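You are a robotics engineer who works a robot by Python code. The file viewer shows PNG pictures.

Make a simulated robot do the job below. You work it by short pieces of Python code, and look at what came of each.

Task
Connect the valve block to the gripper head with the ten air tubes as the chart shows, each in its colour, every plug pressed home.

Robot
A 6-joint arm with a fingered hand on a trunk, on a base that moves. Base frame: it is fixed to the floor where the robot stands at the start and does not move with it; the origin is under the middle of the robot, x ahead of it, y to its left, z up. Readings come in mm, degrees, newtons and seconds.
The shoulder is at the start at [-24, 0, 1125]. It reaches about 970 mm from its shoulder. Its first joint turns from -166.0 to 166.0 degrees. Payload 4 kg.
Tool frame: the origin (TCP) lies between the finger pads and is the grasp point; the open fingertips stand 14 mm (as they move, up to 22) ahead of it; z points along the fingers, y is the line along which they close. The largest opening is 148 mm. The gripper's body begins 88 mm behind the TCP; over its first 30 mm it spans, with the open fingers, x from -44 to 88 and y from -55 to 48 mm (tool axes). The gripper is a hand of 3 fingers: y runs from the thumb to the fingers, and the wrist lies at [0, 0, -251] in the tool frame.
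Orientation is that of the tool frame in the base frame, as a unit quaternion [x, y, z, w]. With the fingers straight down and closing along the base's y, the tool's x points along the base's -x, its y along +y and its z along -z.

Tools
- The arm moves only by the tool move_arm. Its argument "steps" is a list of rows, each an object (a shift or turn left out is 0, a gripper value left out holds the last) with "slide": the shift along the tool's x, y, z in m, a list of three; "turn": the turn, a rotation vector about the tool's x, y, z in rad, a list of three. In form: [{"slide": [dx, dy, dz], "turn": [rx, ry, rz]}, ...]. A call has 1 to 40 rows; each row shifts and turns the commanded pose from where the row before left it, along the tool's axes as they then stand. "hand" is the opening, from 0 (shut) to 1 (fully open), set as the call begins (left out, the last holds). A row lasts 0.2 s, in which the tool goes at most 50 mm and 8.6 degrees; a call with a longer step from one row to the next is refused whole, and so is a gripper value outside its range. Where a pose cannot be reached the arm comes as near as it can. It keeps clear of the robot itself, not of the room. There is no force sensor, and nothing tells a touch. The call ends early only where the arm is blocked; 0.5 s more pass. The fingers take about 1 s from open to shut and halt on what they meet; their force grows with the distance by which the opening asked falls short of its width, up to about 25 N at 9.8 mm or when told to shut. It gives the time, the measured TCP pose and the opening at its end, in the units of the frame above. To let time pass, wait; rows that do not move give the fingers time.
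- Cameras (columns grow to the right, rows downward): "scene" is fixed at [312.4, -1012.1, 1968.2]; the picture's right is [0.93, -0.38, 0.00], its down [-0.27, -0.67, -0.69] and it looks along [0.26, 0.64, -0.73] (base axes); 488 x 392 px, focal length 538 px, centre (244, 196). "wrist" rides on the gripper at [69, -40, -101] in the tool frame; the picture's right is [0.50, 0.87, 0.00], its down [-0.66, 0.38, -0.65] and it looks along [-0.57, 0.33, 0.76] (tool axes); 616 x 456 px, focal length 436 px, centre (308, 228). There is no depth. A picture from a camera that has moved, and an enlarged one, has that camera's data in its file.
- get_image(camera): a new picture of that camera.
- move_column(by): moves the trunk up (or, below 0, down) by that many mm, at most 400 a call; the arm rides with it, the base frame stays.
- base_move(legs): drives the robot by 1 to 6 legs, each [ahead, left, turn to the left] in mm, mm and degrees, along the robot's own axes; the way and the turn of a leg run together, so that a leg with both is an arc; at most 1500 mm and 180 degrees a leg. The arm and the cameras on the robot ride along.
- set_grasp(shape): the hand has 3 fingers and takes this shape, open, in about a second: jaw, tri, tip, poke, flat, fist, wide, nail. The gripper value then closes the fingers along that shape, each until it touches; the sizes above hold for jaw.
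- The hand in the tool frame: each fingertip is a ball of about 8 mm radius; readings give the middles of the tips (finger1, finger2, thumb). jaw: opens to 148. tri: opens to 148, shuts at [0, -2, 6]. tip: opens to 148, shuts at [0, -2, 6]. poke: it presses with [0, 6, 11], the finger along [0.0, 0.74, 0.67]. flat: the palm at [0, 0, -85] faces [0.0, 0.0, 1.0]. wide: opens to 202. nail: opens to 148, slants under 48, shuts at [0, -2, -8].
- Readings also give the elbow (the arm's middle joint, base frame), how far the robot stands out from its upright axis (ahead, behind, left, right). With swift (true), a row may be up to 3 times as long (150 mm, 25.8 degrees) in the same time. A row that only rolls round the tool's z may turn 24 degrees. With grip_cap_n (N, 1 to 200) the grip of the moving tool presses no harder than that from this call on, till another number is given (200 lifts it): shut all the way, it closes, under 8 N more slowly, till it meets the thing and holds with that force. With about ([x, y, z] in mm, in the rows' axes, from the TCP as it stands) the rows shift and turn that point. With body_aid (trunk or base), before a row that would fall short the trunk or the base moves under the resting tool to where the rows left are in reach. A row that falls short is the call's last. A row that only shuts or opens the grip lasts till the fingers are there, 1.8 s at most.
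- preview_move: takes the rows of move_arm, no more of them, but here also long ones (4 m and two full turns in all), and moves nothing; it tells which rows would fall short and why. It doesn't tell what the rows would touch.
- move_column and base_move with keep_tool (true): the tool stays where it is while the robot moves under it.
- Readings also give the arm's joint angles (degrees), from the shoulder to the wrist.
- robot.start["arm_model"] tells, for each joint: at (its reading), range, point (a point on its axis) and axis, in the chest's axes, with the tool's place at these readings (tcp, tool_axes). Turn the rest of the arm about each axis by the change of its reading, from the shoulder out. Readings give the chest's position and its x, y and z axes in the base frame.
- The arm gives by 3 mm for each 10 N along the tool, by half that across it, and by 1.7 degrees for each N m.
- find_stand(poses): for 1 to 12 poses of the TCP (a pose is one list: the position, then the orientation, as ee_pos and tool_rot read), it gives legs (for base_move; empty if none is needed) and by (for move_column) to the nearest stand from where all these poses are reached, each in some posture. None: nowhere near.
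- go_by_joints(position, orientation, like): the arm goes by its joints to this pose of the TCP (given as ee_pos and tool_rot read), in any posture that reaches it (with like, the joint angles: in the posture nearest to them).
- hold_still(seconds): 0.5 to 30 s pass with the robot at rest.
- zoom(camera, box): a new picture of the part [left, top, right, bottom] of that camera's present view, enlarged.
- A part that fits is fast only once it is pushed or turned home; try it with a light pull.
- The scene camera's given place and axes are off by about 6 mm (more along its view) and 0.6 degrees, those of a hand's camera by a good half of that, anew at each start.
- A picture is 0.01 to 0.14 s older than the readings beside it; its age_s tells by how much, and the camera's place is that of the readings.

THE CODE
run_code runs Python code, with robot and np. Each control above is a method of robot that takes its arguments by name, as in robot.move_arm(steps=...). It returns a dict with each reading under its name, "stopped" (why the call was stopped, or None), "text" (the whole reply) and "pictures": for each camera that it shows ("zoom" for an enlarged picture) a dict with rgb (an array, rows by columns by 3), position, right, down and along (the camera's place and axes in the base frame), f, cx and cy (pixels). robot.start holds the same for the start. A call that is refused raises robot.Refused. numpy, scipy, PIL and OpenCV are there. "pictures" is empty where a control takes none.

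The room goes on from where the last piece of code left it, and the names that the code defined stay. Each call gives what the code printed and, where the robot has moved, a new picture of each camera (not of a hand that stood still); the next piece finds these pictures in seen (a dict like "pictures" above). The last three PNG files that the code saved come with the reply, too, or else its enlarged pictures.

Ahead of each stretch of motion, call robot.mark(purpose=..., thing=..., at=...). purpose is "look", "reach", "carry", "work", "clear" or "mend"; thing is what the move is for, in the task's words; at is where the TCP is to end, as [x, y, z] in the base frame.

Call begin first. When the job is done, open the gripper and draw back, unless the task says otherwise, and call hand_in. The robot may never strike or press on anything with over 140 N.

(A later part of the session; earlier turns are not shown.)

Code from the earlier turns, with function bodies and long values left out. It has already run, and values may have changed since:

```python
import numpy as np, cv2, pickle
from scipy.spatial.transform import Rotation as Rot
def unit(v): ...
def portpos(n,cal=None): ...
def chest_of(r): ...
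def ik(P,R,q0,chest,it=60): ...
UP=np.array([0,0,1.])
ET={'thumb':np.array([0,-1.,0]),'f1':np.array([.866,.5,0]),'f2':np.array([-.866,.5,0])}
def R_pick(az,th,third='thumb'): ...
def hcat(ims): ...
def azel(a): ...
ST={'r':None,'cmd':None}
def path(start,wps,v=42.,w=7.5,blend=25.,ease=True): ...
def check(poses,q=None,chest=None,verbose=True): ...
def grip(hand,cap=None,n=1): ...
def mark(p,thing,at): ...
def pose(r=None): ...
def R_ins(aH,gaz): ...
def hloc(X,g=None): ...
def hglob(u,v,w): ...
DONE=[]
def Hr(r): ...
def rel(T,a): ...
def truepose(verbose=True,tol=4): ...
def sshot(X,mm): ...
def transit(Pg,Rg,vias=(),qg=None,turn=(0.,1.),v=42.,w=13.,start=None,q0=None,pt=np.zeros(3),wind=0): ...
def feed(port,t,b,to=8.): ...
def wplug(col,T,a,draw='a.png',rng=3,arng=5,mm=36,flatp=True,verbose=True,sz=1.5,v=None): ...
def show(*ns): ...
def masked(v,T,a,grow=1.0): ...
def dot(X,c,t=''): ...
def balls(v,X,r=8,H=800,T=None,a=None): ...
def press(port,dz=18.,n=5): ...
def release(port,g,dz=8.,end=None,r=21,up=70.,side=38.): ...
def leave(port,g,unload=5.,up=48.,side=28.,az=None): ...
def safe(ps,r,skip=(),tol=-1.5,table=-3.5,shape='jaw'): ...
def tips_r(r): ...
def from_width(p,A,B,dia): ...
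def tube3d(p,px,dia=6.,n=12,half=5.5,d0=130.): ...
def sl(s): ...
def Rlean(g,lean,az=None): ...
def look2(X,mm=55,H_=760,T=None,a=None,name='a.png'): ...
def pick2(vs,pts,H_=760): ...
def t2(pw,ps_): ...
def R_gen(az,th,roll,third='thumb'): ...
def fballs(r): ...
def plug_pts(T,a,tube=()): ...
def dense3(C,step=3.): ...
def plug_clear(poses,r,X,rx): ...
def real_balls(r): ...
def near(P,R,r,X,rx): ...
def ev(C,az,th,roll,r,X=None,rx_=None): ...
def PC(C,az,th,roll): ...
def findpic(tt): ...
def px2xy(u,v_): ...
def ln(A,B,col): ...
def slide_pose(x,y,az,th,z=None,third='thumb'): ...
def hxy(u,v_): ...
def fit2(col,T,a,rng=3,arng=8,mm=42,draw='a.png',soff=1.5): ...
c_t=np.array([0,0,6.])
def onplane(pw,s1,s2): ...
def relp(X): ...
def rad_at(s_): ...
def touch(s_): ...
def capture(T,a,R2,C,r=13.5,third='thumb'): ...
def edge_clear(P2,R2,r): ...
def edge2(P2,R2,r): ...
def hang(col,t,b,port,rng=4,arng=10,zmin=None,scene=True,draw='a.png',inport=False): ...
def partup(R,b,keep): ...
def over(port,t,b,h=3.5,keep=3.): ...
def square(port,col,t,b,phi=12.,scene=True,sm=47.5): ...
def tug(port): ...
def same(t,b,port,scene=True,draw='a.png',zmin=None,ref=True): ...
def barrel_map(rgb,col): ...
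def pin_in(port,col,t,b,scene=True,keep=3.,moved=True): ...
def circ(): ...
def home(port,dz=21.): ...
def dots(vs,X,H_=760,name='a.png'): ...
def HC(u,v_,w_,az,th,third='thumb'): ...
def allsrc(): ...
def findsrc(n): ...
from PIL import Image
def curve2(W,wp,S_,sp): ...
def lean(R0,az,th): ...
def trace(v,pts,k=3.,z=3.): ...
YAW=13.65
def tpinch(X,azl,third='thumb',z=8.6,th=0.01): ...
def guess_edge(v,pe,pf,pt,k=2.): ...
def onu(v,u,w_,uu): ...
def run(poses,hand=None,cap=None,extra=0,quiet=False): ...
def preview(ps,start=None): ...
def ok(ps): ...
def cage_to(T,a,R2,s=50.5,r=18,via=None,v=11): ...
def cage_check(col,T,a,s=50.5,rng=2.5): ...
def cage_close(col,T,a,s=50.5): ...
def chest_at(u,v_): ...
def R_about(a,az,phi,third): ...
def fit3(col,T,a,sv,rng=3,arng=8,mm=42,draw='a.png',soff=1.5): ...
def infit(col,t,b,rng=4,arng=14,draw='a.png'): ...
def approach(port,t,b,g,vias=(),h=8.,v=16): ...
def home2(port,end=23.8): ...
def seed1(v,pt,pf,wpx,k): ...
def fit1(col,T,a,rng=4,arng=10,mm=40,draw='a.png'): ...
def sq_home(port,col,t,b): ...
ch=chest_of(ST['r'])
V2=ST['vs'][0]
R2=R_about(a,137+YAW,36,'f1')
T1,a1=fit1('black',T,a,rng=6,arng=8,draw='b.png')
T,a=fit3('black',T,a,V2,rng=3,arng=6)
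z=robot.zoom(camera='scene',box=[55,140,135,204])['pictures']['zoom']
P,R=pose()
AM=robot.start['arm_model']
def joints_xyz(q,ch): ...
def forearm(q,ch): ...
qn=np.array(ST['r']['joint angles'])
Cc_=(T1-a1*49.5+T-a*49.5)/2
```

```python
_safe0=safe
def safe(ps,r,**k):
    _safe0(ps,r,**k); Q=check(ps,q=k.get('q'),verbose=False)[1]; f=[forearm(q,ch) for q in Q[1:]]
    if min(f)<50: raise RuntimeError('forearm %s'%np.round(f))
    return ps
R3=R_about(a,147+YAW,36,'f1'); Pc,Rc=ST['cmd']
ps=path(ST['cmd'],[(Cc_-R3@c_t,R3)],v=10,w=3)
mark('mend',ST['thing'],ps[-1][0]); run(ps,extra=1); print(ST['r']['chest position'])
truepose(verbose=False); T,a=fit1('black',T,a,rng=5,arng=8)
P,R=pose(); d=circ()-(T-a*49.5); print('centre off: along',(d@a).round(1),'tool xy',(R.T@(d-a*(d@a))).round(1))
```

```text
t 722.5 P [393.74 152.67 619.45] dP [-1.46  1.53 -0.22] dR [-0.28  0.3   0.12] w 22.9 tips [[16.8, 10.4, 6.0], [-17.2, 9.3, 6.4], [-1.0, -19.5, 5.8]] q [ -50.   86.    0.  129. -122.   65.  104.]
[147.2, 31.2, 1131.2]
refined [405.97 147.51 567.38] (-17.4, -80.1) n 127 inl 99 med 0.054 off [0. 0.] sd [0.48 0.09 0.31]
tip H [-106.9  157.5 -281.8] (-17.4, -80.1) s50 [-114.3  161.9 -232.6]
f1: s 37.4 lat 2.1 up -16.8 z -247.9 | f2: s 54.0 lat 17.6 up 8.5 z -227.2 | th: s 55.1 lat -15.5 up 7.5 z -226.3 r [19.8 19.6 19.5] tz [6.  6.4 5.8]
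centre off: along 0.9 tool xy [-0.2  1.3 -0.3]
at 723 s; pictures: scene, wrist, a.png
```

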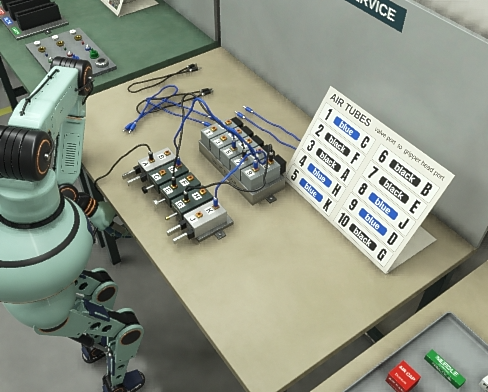

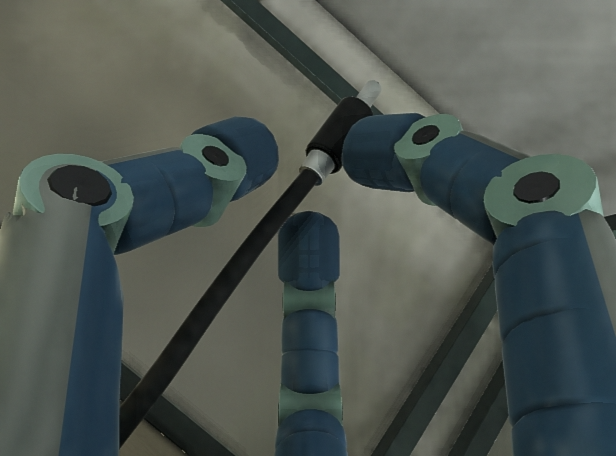

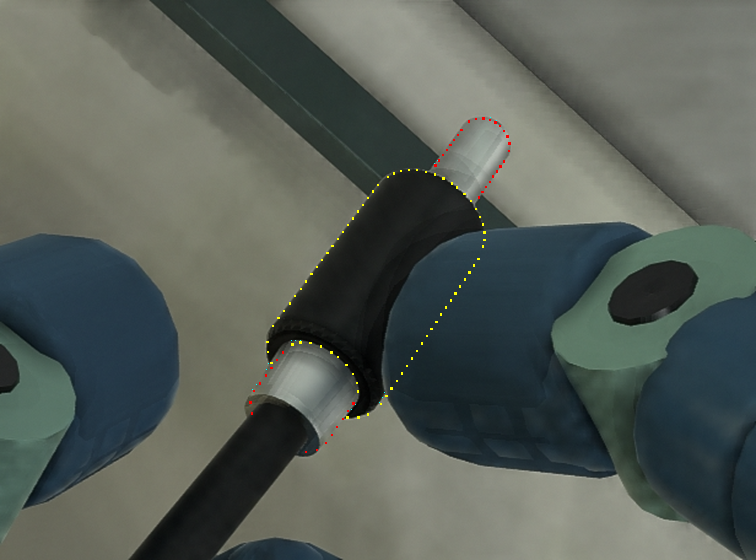

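```python
grip(0,14)
b=unit(np.array([0,0,1.])+ET['f1']*np.tan(np.radians(22))); t=c_t+b*53
t,b=infit('black',t,b,rng=6,arng=16)
Rm=R_about(-UP,108+YAW,30,'f1'); Cm=hglob(-246,335,-120)
P,R=ST['cmd']
ps=transit(Cm-Rm@c_t,Rm,vias=[hglob(-165,205,-228),hglob(-228,295,-185)],pt=c_t,v=36,w=8,turn=(.1,1.))
R3=R_ins(b,205+YAW); X3=hglob(150,215,140)
ps2=transit(X3-R3@t,R3,vias=[hglob(-235,345,-60),hglob(-205,352,55),hglob(-90,330,170),hglob(60,290,190)],pt=t,v=44,w=11,turn=(.3,1.),start=ps[-1],q0=ST['qend'])
pp=ps[:-1]+ps2; print(len(pp),[round(forearm(q,ch)) for q in check(pp)[1][:16]]); safe(pp,10); ok(pp)
print([hloc(p[0]+p[1]@t).round().tolist() for p in pp[6:20]])
```

```text
t 723.8 P [393.6  152.73 619.69] dP [-1.6   1.59  0.02] dR [-0.24  0.24  0.09] w 0.1 tips [[6.9, 3.8, 6.9], [-8.9, 6.4, 8.1], [0.0, -9.4, 7.9]] q [ -50.   86.    0.  129. -122.   65.  104.]
t [19.48 10.25 55.32] b [0.4  0.18 0.9 ] phi 26.3 s 53.0
transit rows 11 roll 32.0 end [-76.  56.   0. 125. -45.  32.  74.] min [ -76.   56.    0.  125. -122.   31.   74.] max [-50.  86.   0. 130. -45.  65. 109.] step 12.0
transit rows 20 roll 82.0 end [-16.  39.   0.  65.  -6.  95.  57.] min [-77.  10.   0.  65. -45.  32.  44.] max [-16.  56.   0. 129.  -6.  95.  74.] step 7.0
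rows 30 ik err 0.08 end [-16.  39.   0.  65.  -6.  95.  57.] min [ -77.   10.    0.   65. -122.   31.   44.] max [-16.  86.   0. 130.  -6.  95. 109.] step 12.0
30 [53, 58, 75, 96, 110, 120, 127, 130, 134, 140, 146, 152, 162, 181, 210, 244]
[('table', (18.5, 'f22', 13)), ('valve', (120.7, 'f20', 29)), ('fit1', (125.1, 'f20', 29)), ('bar', (139.4, 'wrist', 0))]
[[-215.0, 279.0, -238.0], [-228.0, 299.0, -219.0], [-237.0, 315.0, -196.0], [-243.0, 326.0, -179.0], [-245.0, 330.0, -169.0], [-243.0, 332.0, -153.0], [-241.0, 336.0, -127.0], [-237.0, 340.0, -91.0], [-231.0, 345.0, -50.0], [-222.0, 348.0, -10.0], [-208.0, 349.0, 30.0], [-187.0, 348.0, 66.0], [-161.0, 344.0, 98.0], [-132.0, 338.0, 127.0]]
at 724 s; pictures: scene, wrist, a.png
```

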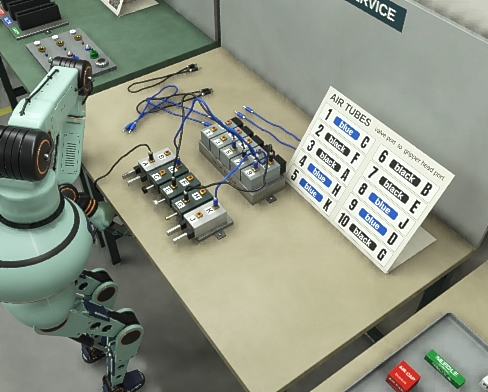

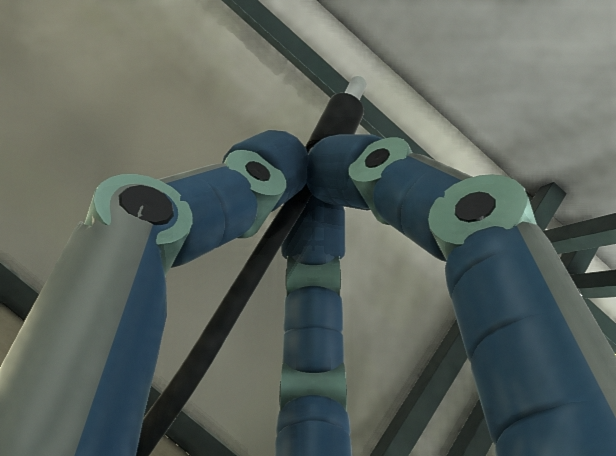

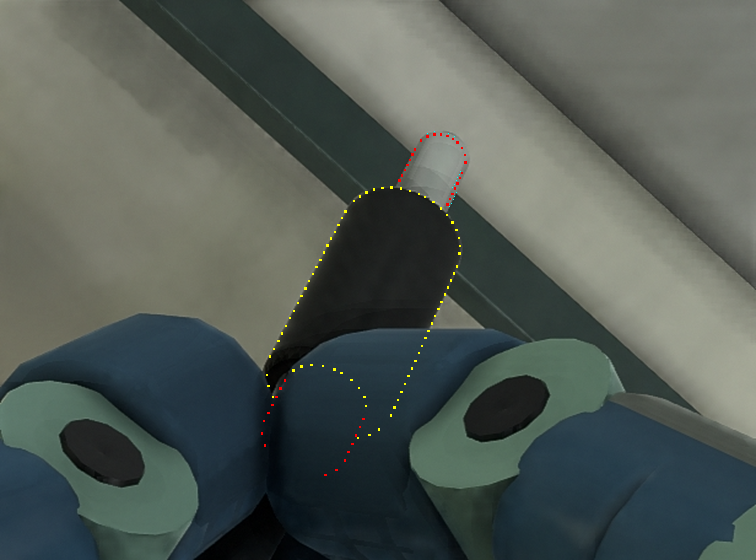

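```python
mark('carry',ST['thing'],portpos('3')+UP*70)
run(pp,extra=1)
truepose(); vs=look2(hglob(150,90,150),130)
```

```text
t 730.5 P [ 642.24  271.27 1047.82] dP [-2.69  3.13 -0.71] dR [-0.3   0.03 -0.05] w 0.1 tips [[5.5, 3.2, 6.1], [-8.4, 5.8, 8.1], [0.0, -9.4, 7.9]] q [-16.  39.   0.  65.  -6.  95.  58.]
ports ['B'] shift [ 0.21 -0.37  0.3 ] rot [-0.03 -0.    0.02] res 0.04
at 731 s; pictures: scene, wrist, a.png
```

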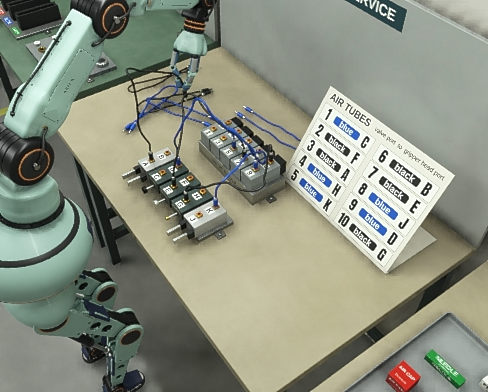

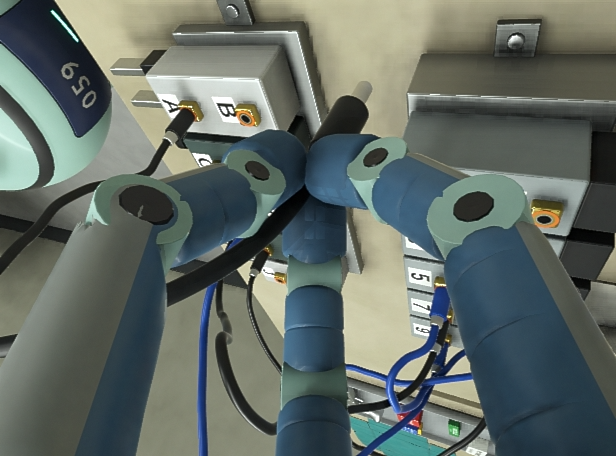

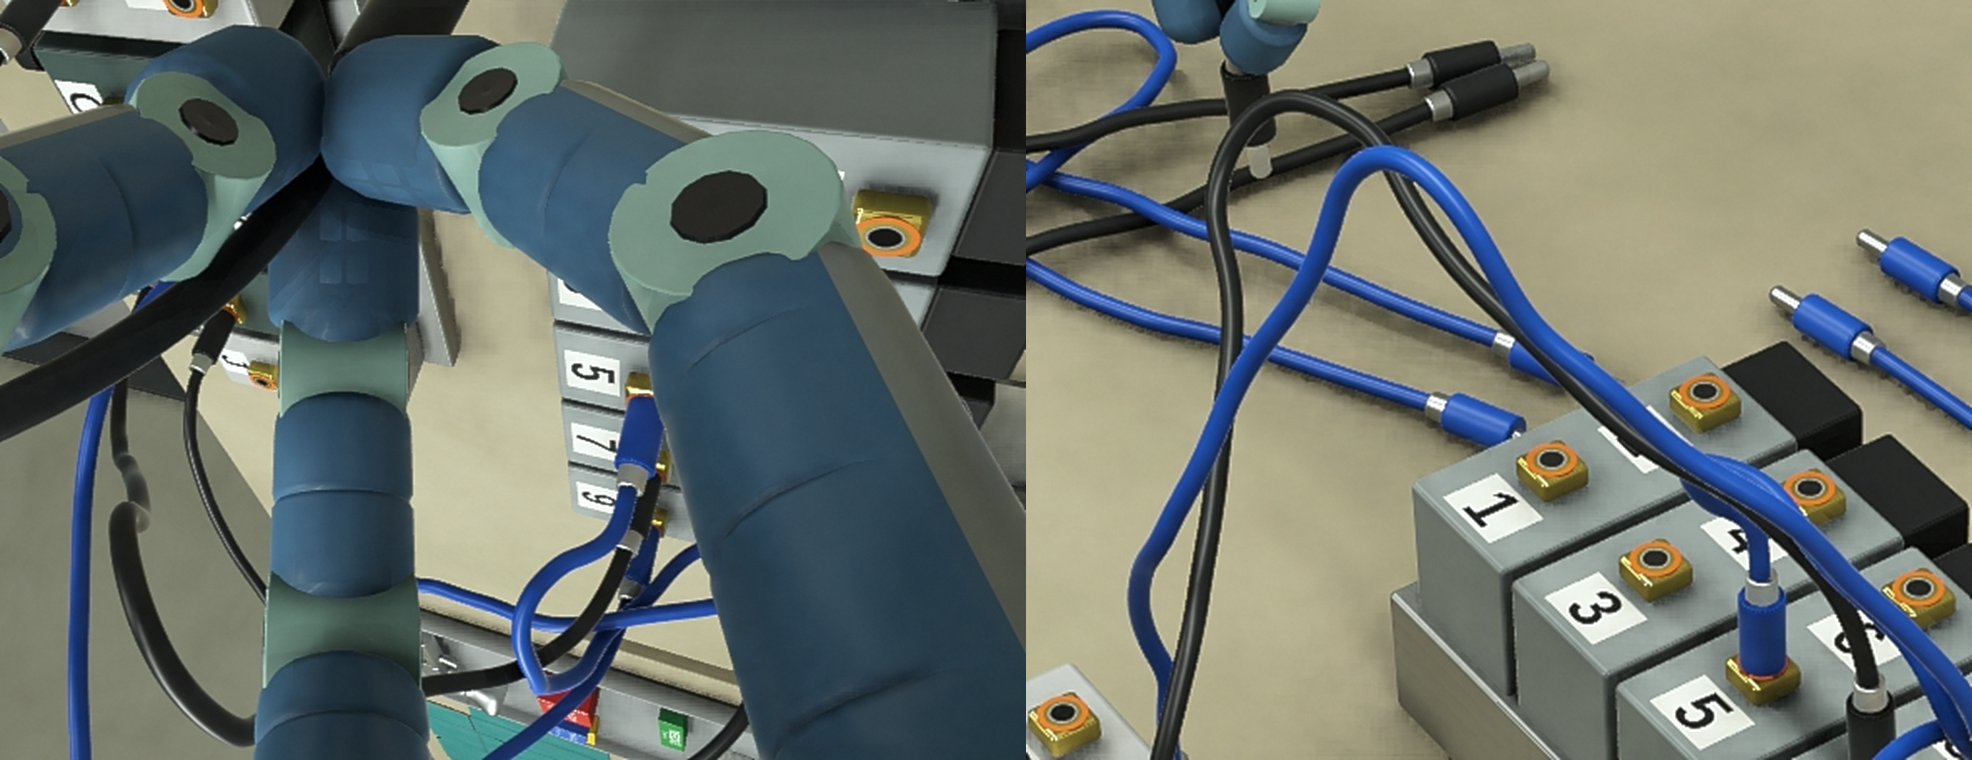

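```python
t,b=infit('black',t,b,draw='b.png')
approach('3',t,b,168+YAW,vias=[hglob(172,120,126)],h=10,v=22)
t,b=hang('black',t,b,'3',rng=5,arng=12)
```

```text
t [19.94 13.24 54.48] b [0.42 0.24 0.88] phi 28.9 s 53.7
transit rows 11 roll 27.0 end [ 6. 46.  0. 57.  3. 99. 64.] min [-16.  39.   0.  57.  -6.  95.  58.] max [ 6. 46.  0. 65.  3. 99. 64.] step 3.0
[('plug5', (40.4, 'f20', 10)), ('fit3', (48.7, 'f10', 10)), ('fit4', (55.7, 'f10', 10)), ('valve', (56.3, 'f10', 10))]
t 733.4 P [ 710.59  113.71 1020.1 ] dP [1.28 0.7  0.43] dR [ 0.   -0.1   0.14] w 0.1 tips [[5.5, 3.2, 6.1], [-8.4, 5.8, 8.1], [-0.2, -9.4, 8.1]] q [ 6. 46.  0. 57.  3. 99. 64.]
refined [704.51 112.49 961.69] (108.1, -89.6) n 202 inl 141 med 0.074 off [0.31 0.05] sd [0.15 0.12 0.21]
t [20.12 12.73 54.2 ] b [0.42 0.24 0.88] phi 28.8 tip-port [ 0.62  1.12 11.26] lean [-0.12  0.35]
at 734 s; pictures: scene, wrist, b.png, a.png
```

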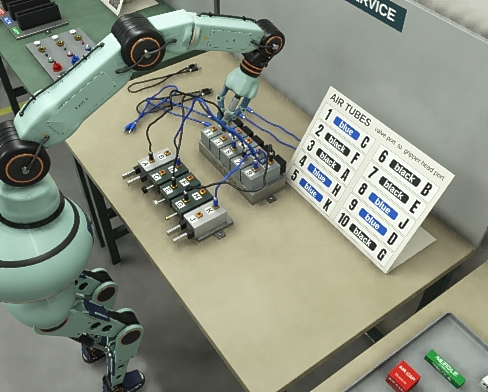

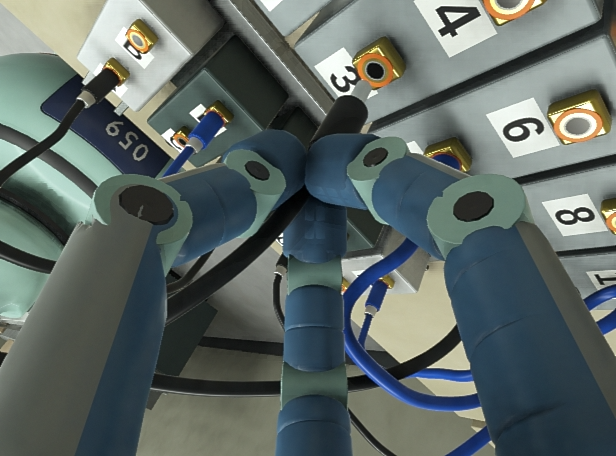

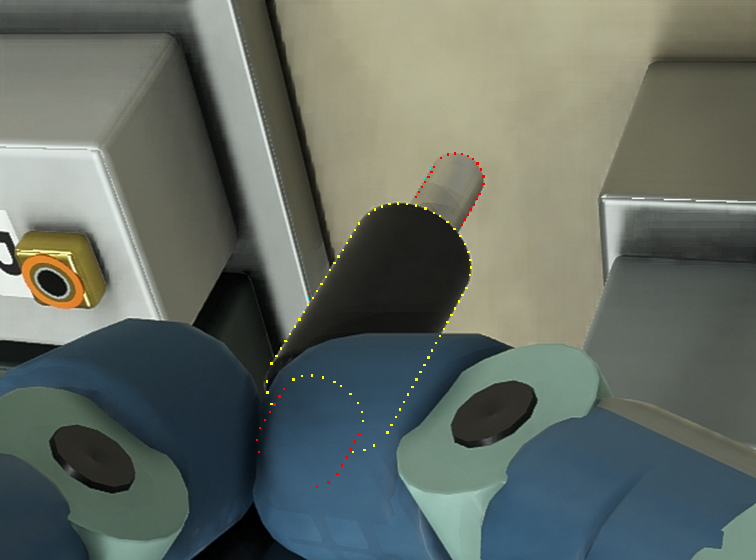

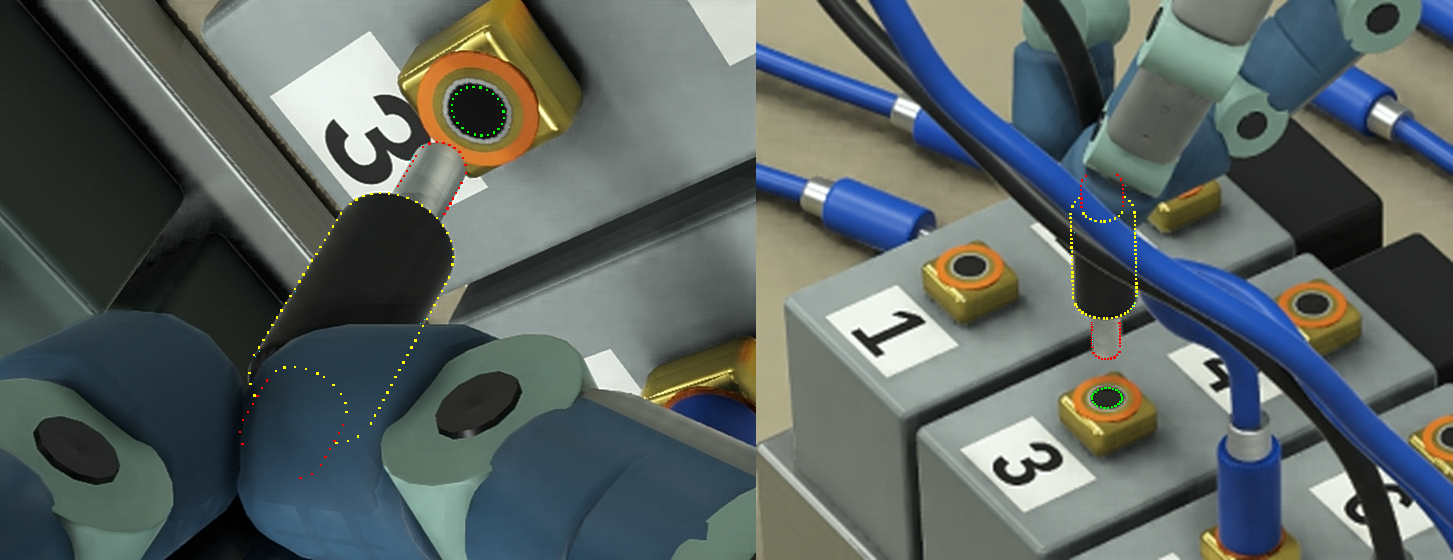

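```python
t,b=pin_in('3','black',t,b,moved=False); print(circ()-portpos('3'))
```

```text
refined [703.76 111.23 945.55] (161.5, -88.6) n 164 inl 130 med 0.062 off [-0.21 -0.15] sd [0.15 0.12 0.21]
t [19.56 11.87 51.89] b [0.41 0.23 0.89] phi 27.7 tip-port [-0.13 -0.14 -4.89] lean [-1.31  0.44]
[-0.29 -0.18 46.01]
at 735 s; pictures: scene, wrist, a.png
```

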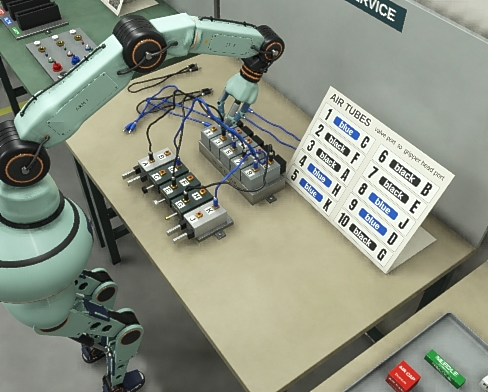

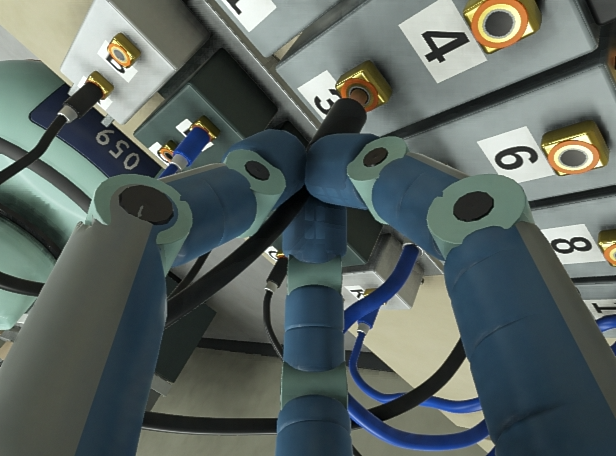

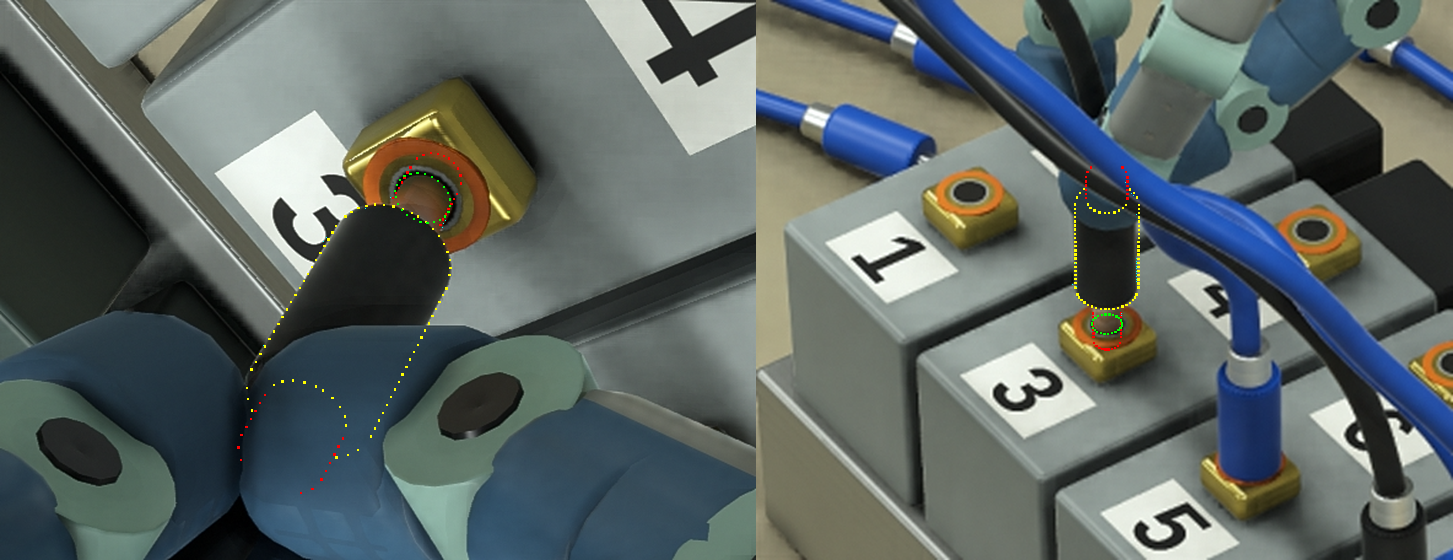

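```python
t,b=sq_home('3','black',t,b)
```

```text
refined [706.05 118.8  940.86] (70.8, -72.5) n 123 inl 77 med 0.095 off [-0.38 -0.05] sd [0.12 0.12 0.26]
t [14.26  0.79 56.38] b [ 0.41 -0.1   0.91] phi 24.7 tip-port [ 2.16  7.43 -9.57] lean [ 5.68 16.32]
Traceback (most recent call last):
  File "code424", line 1, in <module>
    t,b=sq_home('3','black',t,b)
        ~~~~~~~^^^^^^^^^^^^^^^^^
  File "code406", line 3, in sq_home
    P,R=pose(); d=P+R@t-portpos(port); assert np.hypot(*d[:2])<2.5 and d[2]<-3 and (R@b)[2]<-.985,'check the picture'
                                              ^^^^^^^^^^^^^^^^^^^^^^^^^^^^^^^^^^^^^^^^^^^^^^^^^^^
AssertionError: check the picture
at 736 s; pictures: scene, wrist, a.png
```

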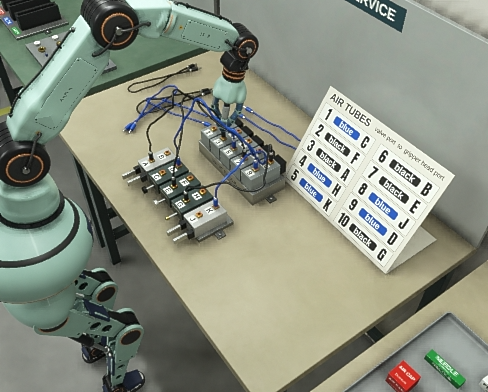

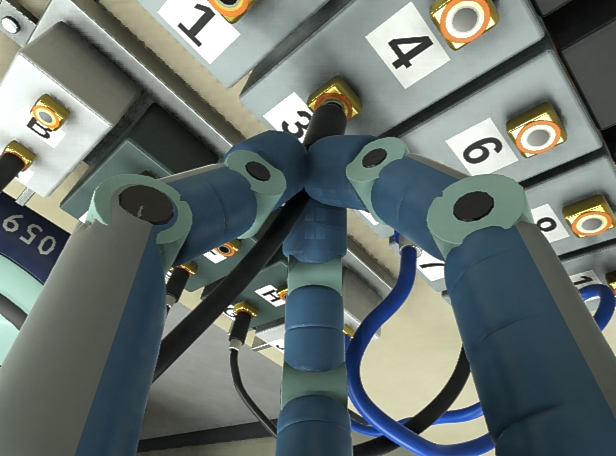

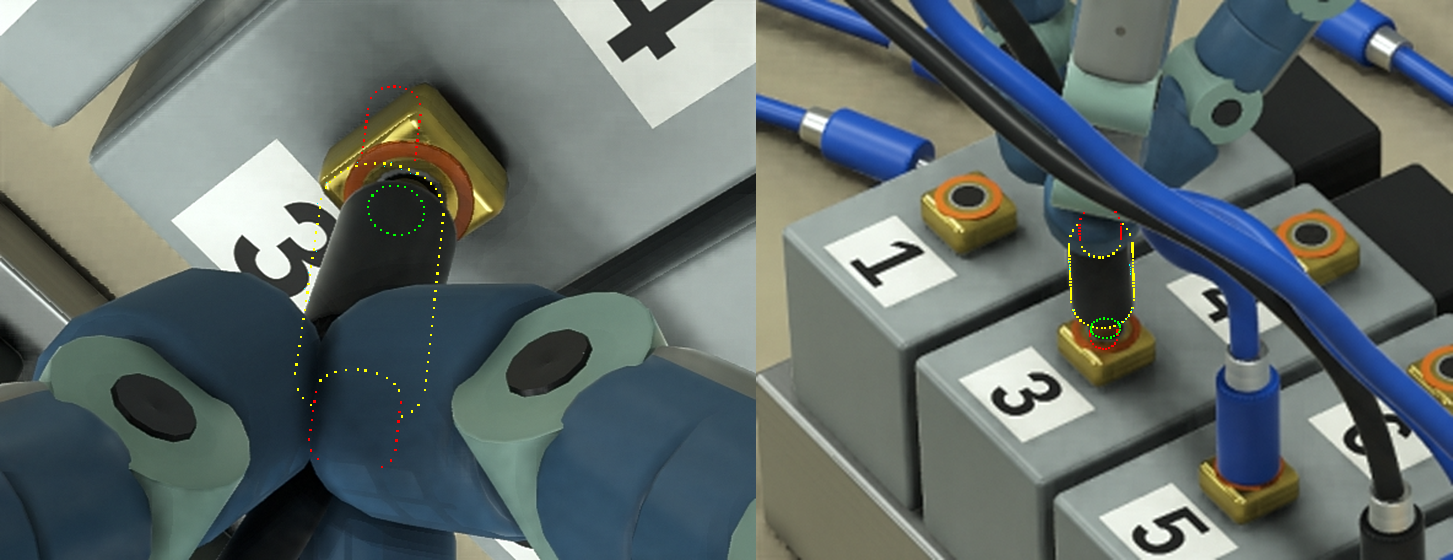

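```python
home2('3')
if circ()[2]-portpos('3')[2]<37.5: tug('3')
v=sshot(hglob(120,400,5),170); Image.fromarray(v['rgb']).resize((1464,1176),Image.LANCZOS).save('a.png'); VP=v
```

```text
top [-1.37  0.22 41.49]
t 737.7 P [708.07 112.34 990.84] dP [ 1.54 -0.17  9.83] dR [ 0.   -0.25 -0.08] w 0.1 tips [[5.5, 3.2, 6.1], [-8.4, 5.8, 8.1], [-0.6, -8.4, 7.6]] q [ 6. 34.  0. 80.  2. 70. 65.]
[ 1.16 -0.1  33.62]
t 738.8 P [706.32 114.31 995.88] dP [-0.21  1.79  0.54] dR [ 0.06  0.06 -0.05] w 0.1 tips [[5.5, 3.2, 6.1], [-8.4, 5.8, 8.1], [0.0, -9.8, 7.3]] q [ 6. 34.  0. 80.  2. 71. 65.]
t 739.7 P [707.65 112.09 991.09] dP [ 1.13 -0.42  9.51] dR [ 0.04 -0.15  0.04] w 0.1 tips [[6.1, 2.5, 5.6], [-8.4, 5.8, 8.1], [0.2, -9.1, 7.7]] q [ 6. 34.  0. 80.  2. 70. 65.]
at 740 s; pictures: scene, wrist, b.png, a.png
```

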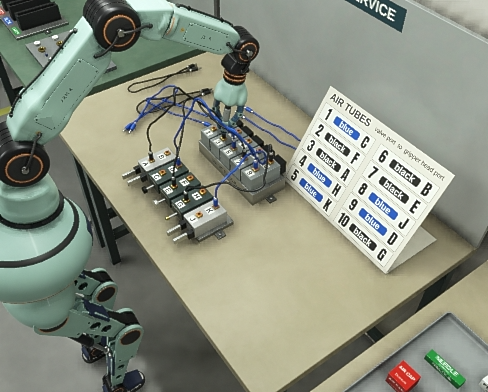

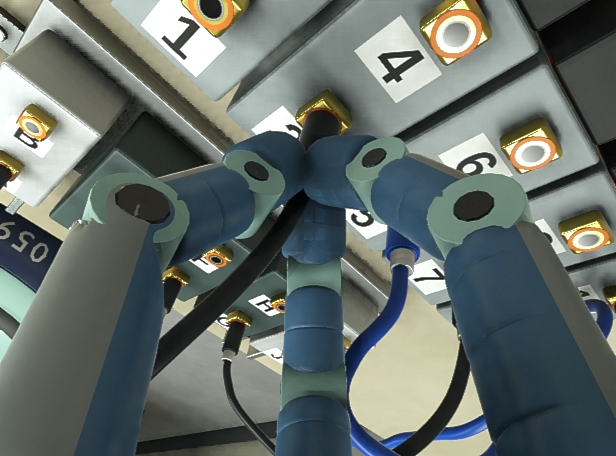

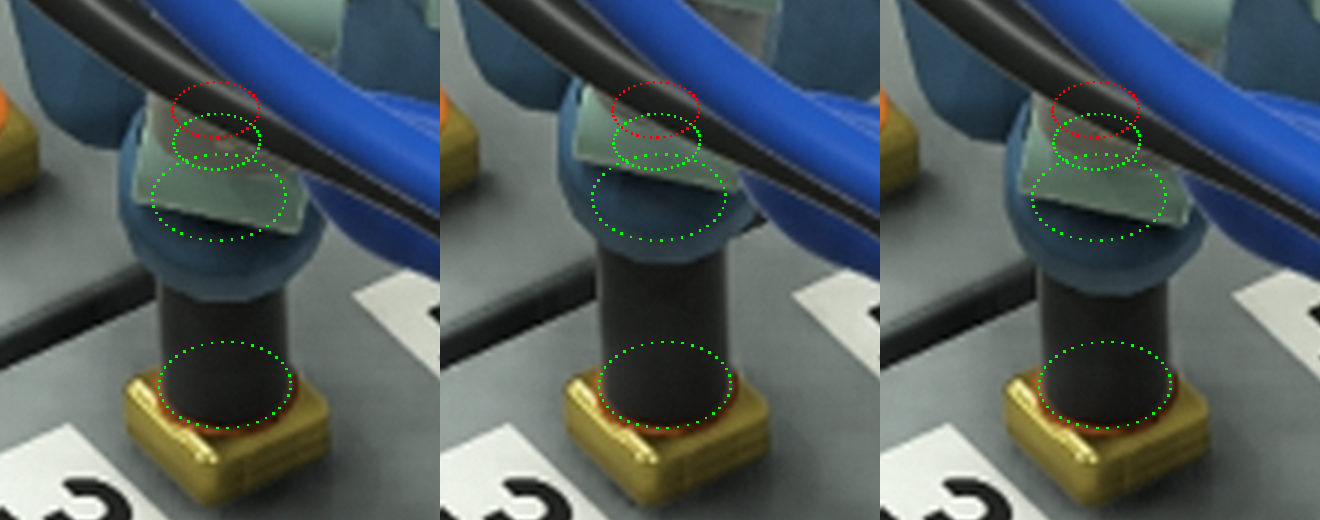

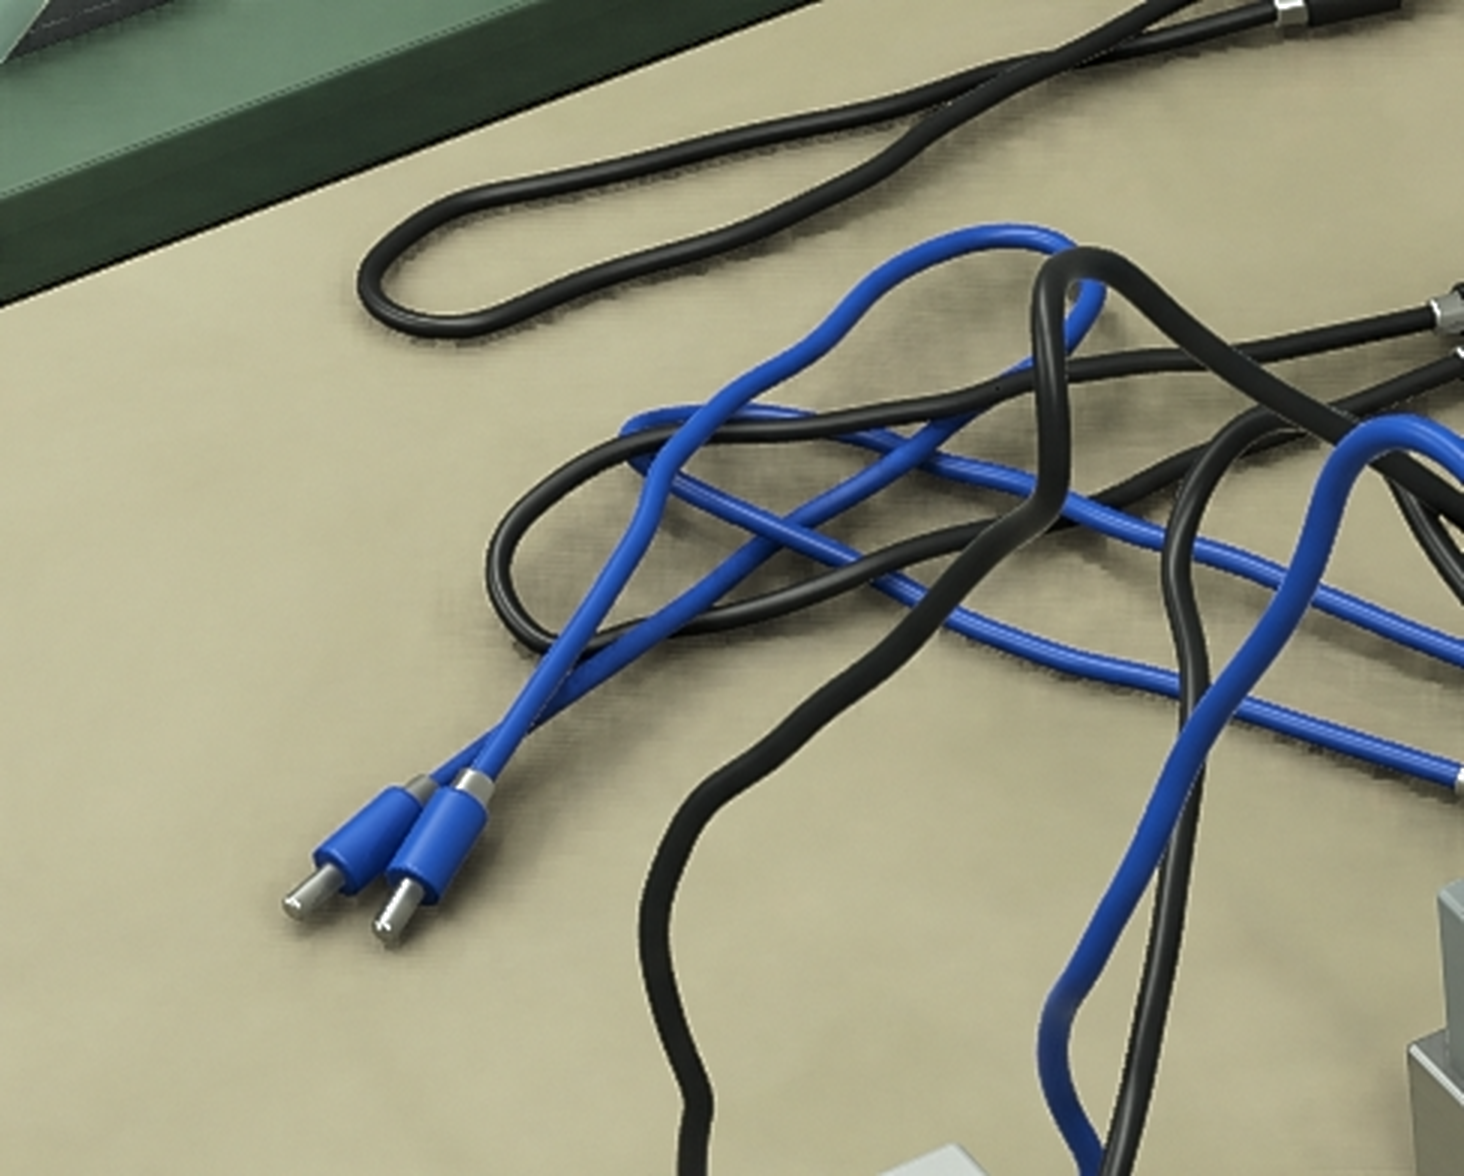

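```python
DONE.append('3')
ps=leave('3',0,unload=5,up=58,side=26,az=15)
Xa=hglob(85,395,30); azl=30+YAW+90
Rg=R_pick(azl,0.01); Pg=Xa+UP*62-Rg@c_t
ps2=transit(Pg,Rg,vias=[hglob(228,130,215),hglob(205,300,190),hglob(110,385,135)],pt=c_t,v=44,start=ps[-1])
safe(ps+ps2,21); ok(ps+ps2)
mark('clear',ST['thing'],ps[-1][0])
run(ps,hand=Hr(21),cap=200,quiet=True)
ST['thing']='blue tube 4-H'; mark('reach',ST['thing'],Xa)
run(ps2,hand=Hr(40),extra=1)
truepose(); vs=look2(Xa,100)
```

```text
transit rows 14 roll -12.0 end [-34.  30.   0.  97.  -6.  47.  98.] min [-34.  29.   0.  65.  -6.  47.  65.] max [ 6. 36.  0. 97.  2. 83. 98.] step 12.0
[('plug3', (5.2, 'f20', 0)), ('fit3', (18.8, 'f10', 0)), ('plug5', (18.9, 'f20', 0)), ('fit4', (21.0, 'f10', 0))]
t 744.4 P [536.34 423.97 947.51] dP [-0.08  0.31  0.31] dR [ 0.02 -0.13 -0.19] w 62.7 tips [[33.6, 20.1, 5.6], [-34.2, 20.1, 6.4], [0.6, -40.2, 6.2]] q [-35.  30.   0.  97.  -6.  47.  98.]
ports ['B'] shift [ 0.3   0.21 -0.47] rot [ 0.04 -0.01  0.02] res 0.04
at 744 s; pictures: scene, wrist, a.png
```

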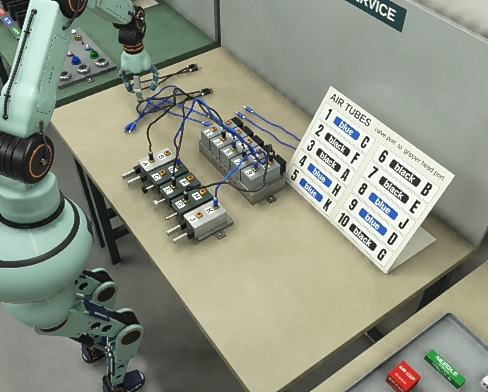

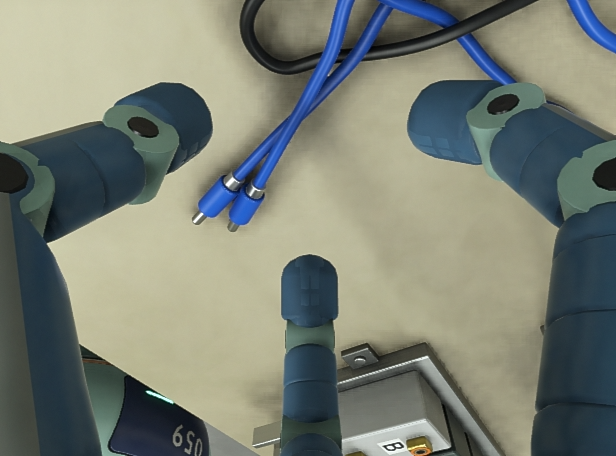

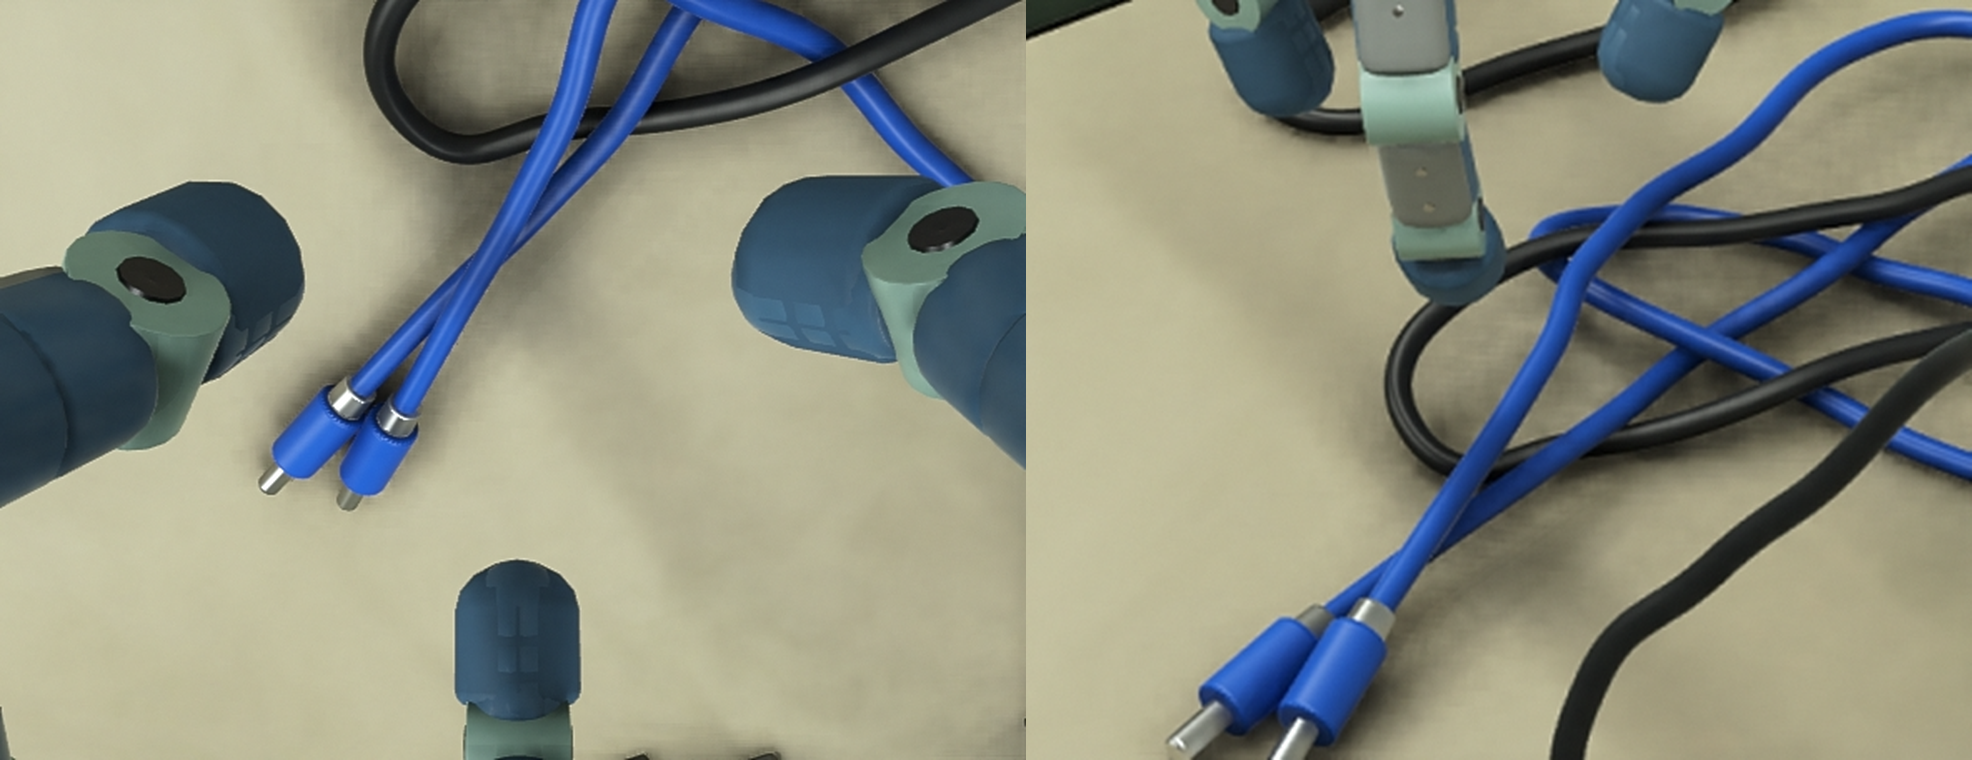

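```python
from PIL import Image
w=robot.get_image(camera='wrist')['pictures']['wrist']; s=robot.get_image(camera='scene')['pictures']['scene']
Image.fromarray(w['rgb']).resize((1232,912),Image.LANCZOS).save('w.png'); Image.fromarray(s['rgb']).resize((1220,980),Image.LANCZOS).save('s.png')
hcat([balls(v_,[],H=760) for v_ in vs]).save('a.png')
print(hloc(pose()[0]))
```

```text
[ 85.36 395.44  97.86]
at 744 s; pictures: w.png, s.png, a.png
```

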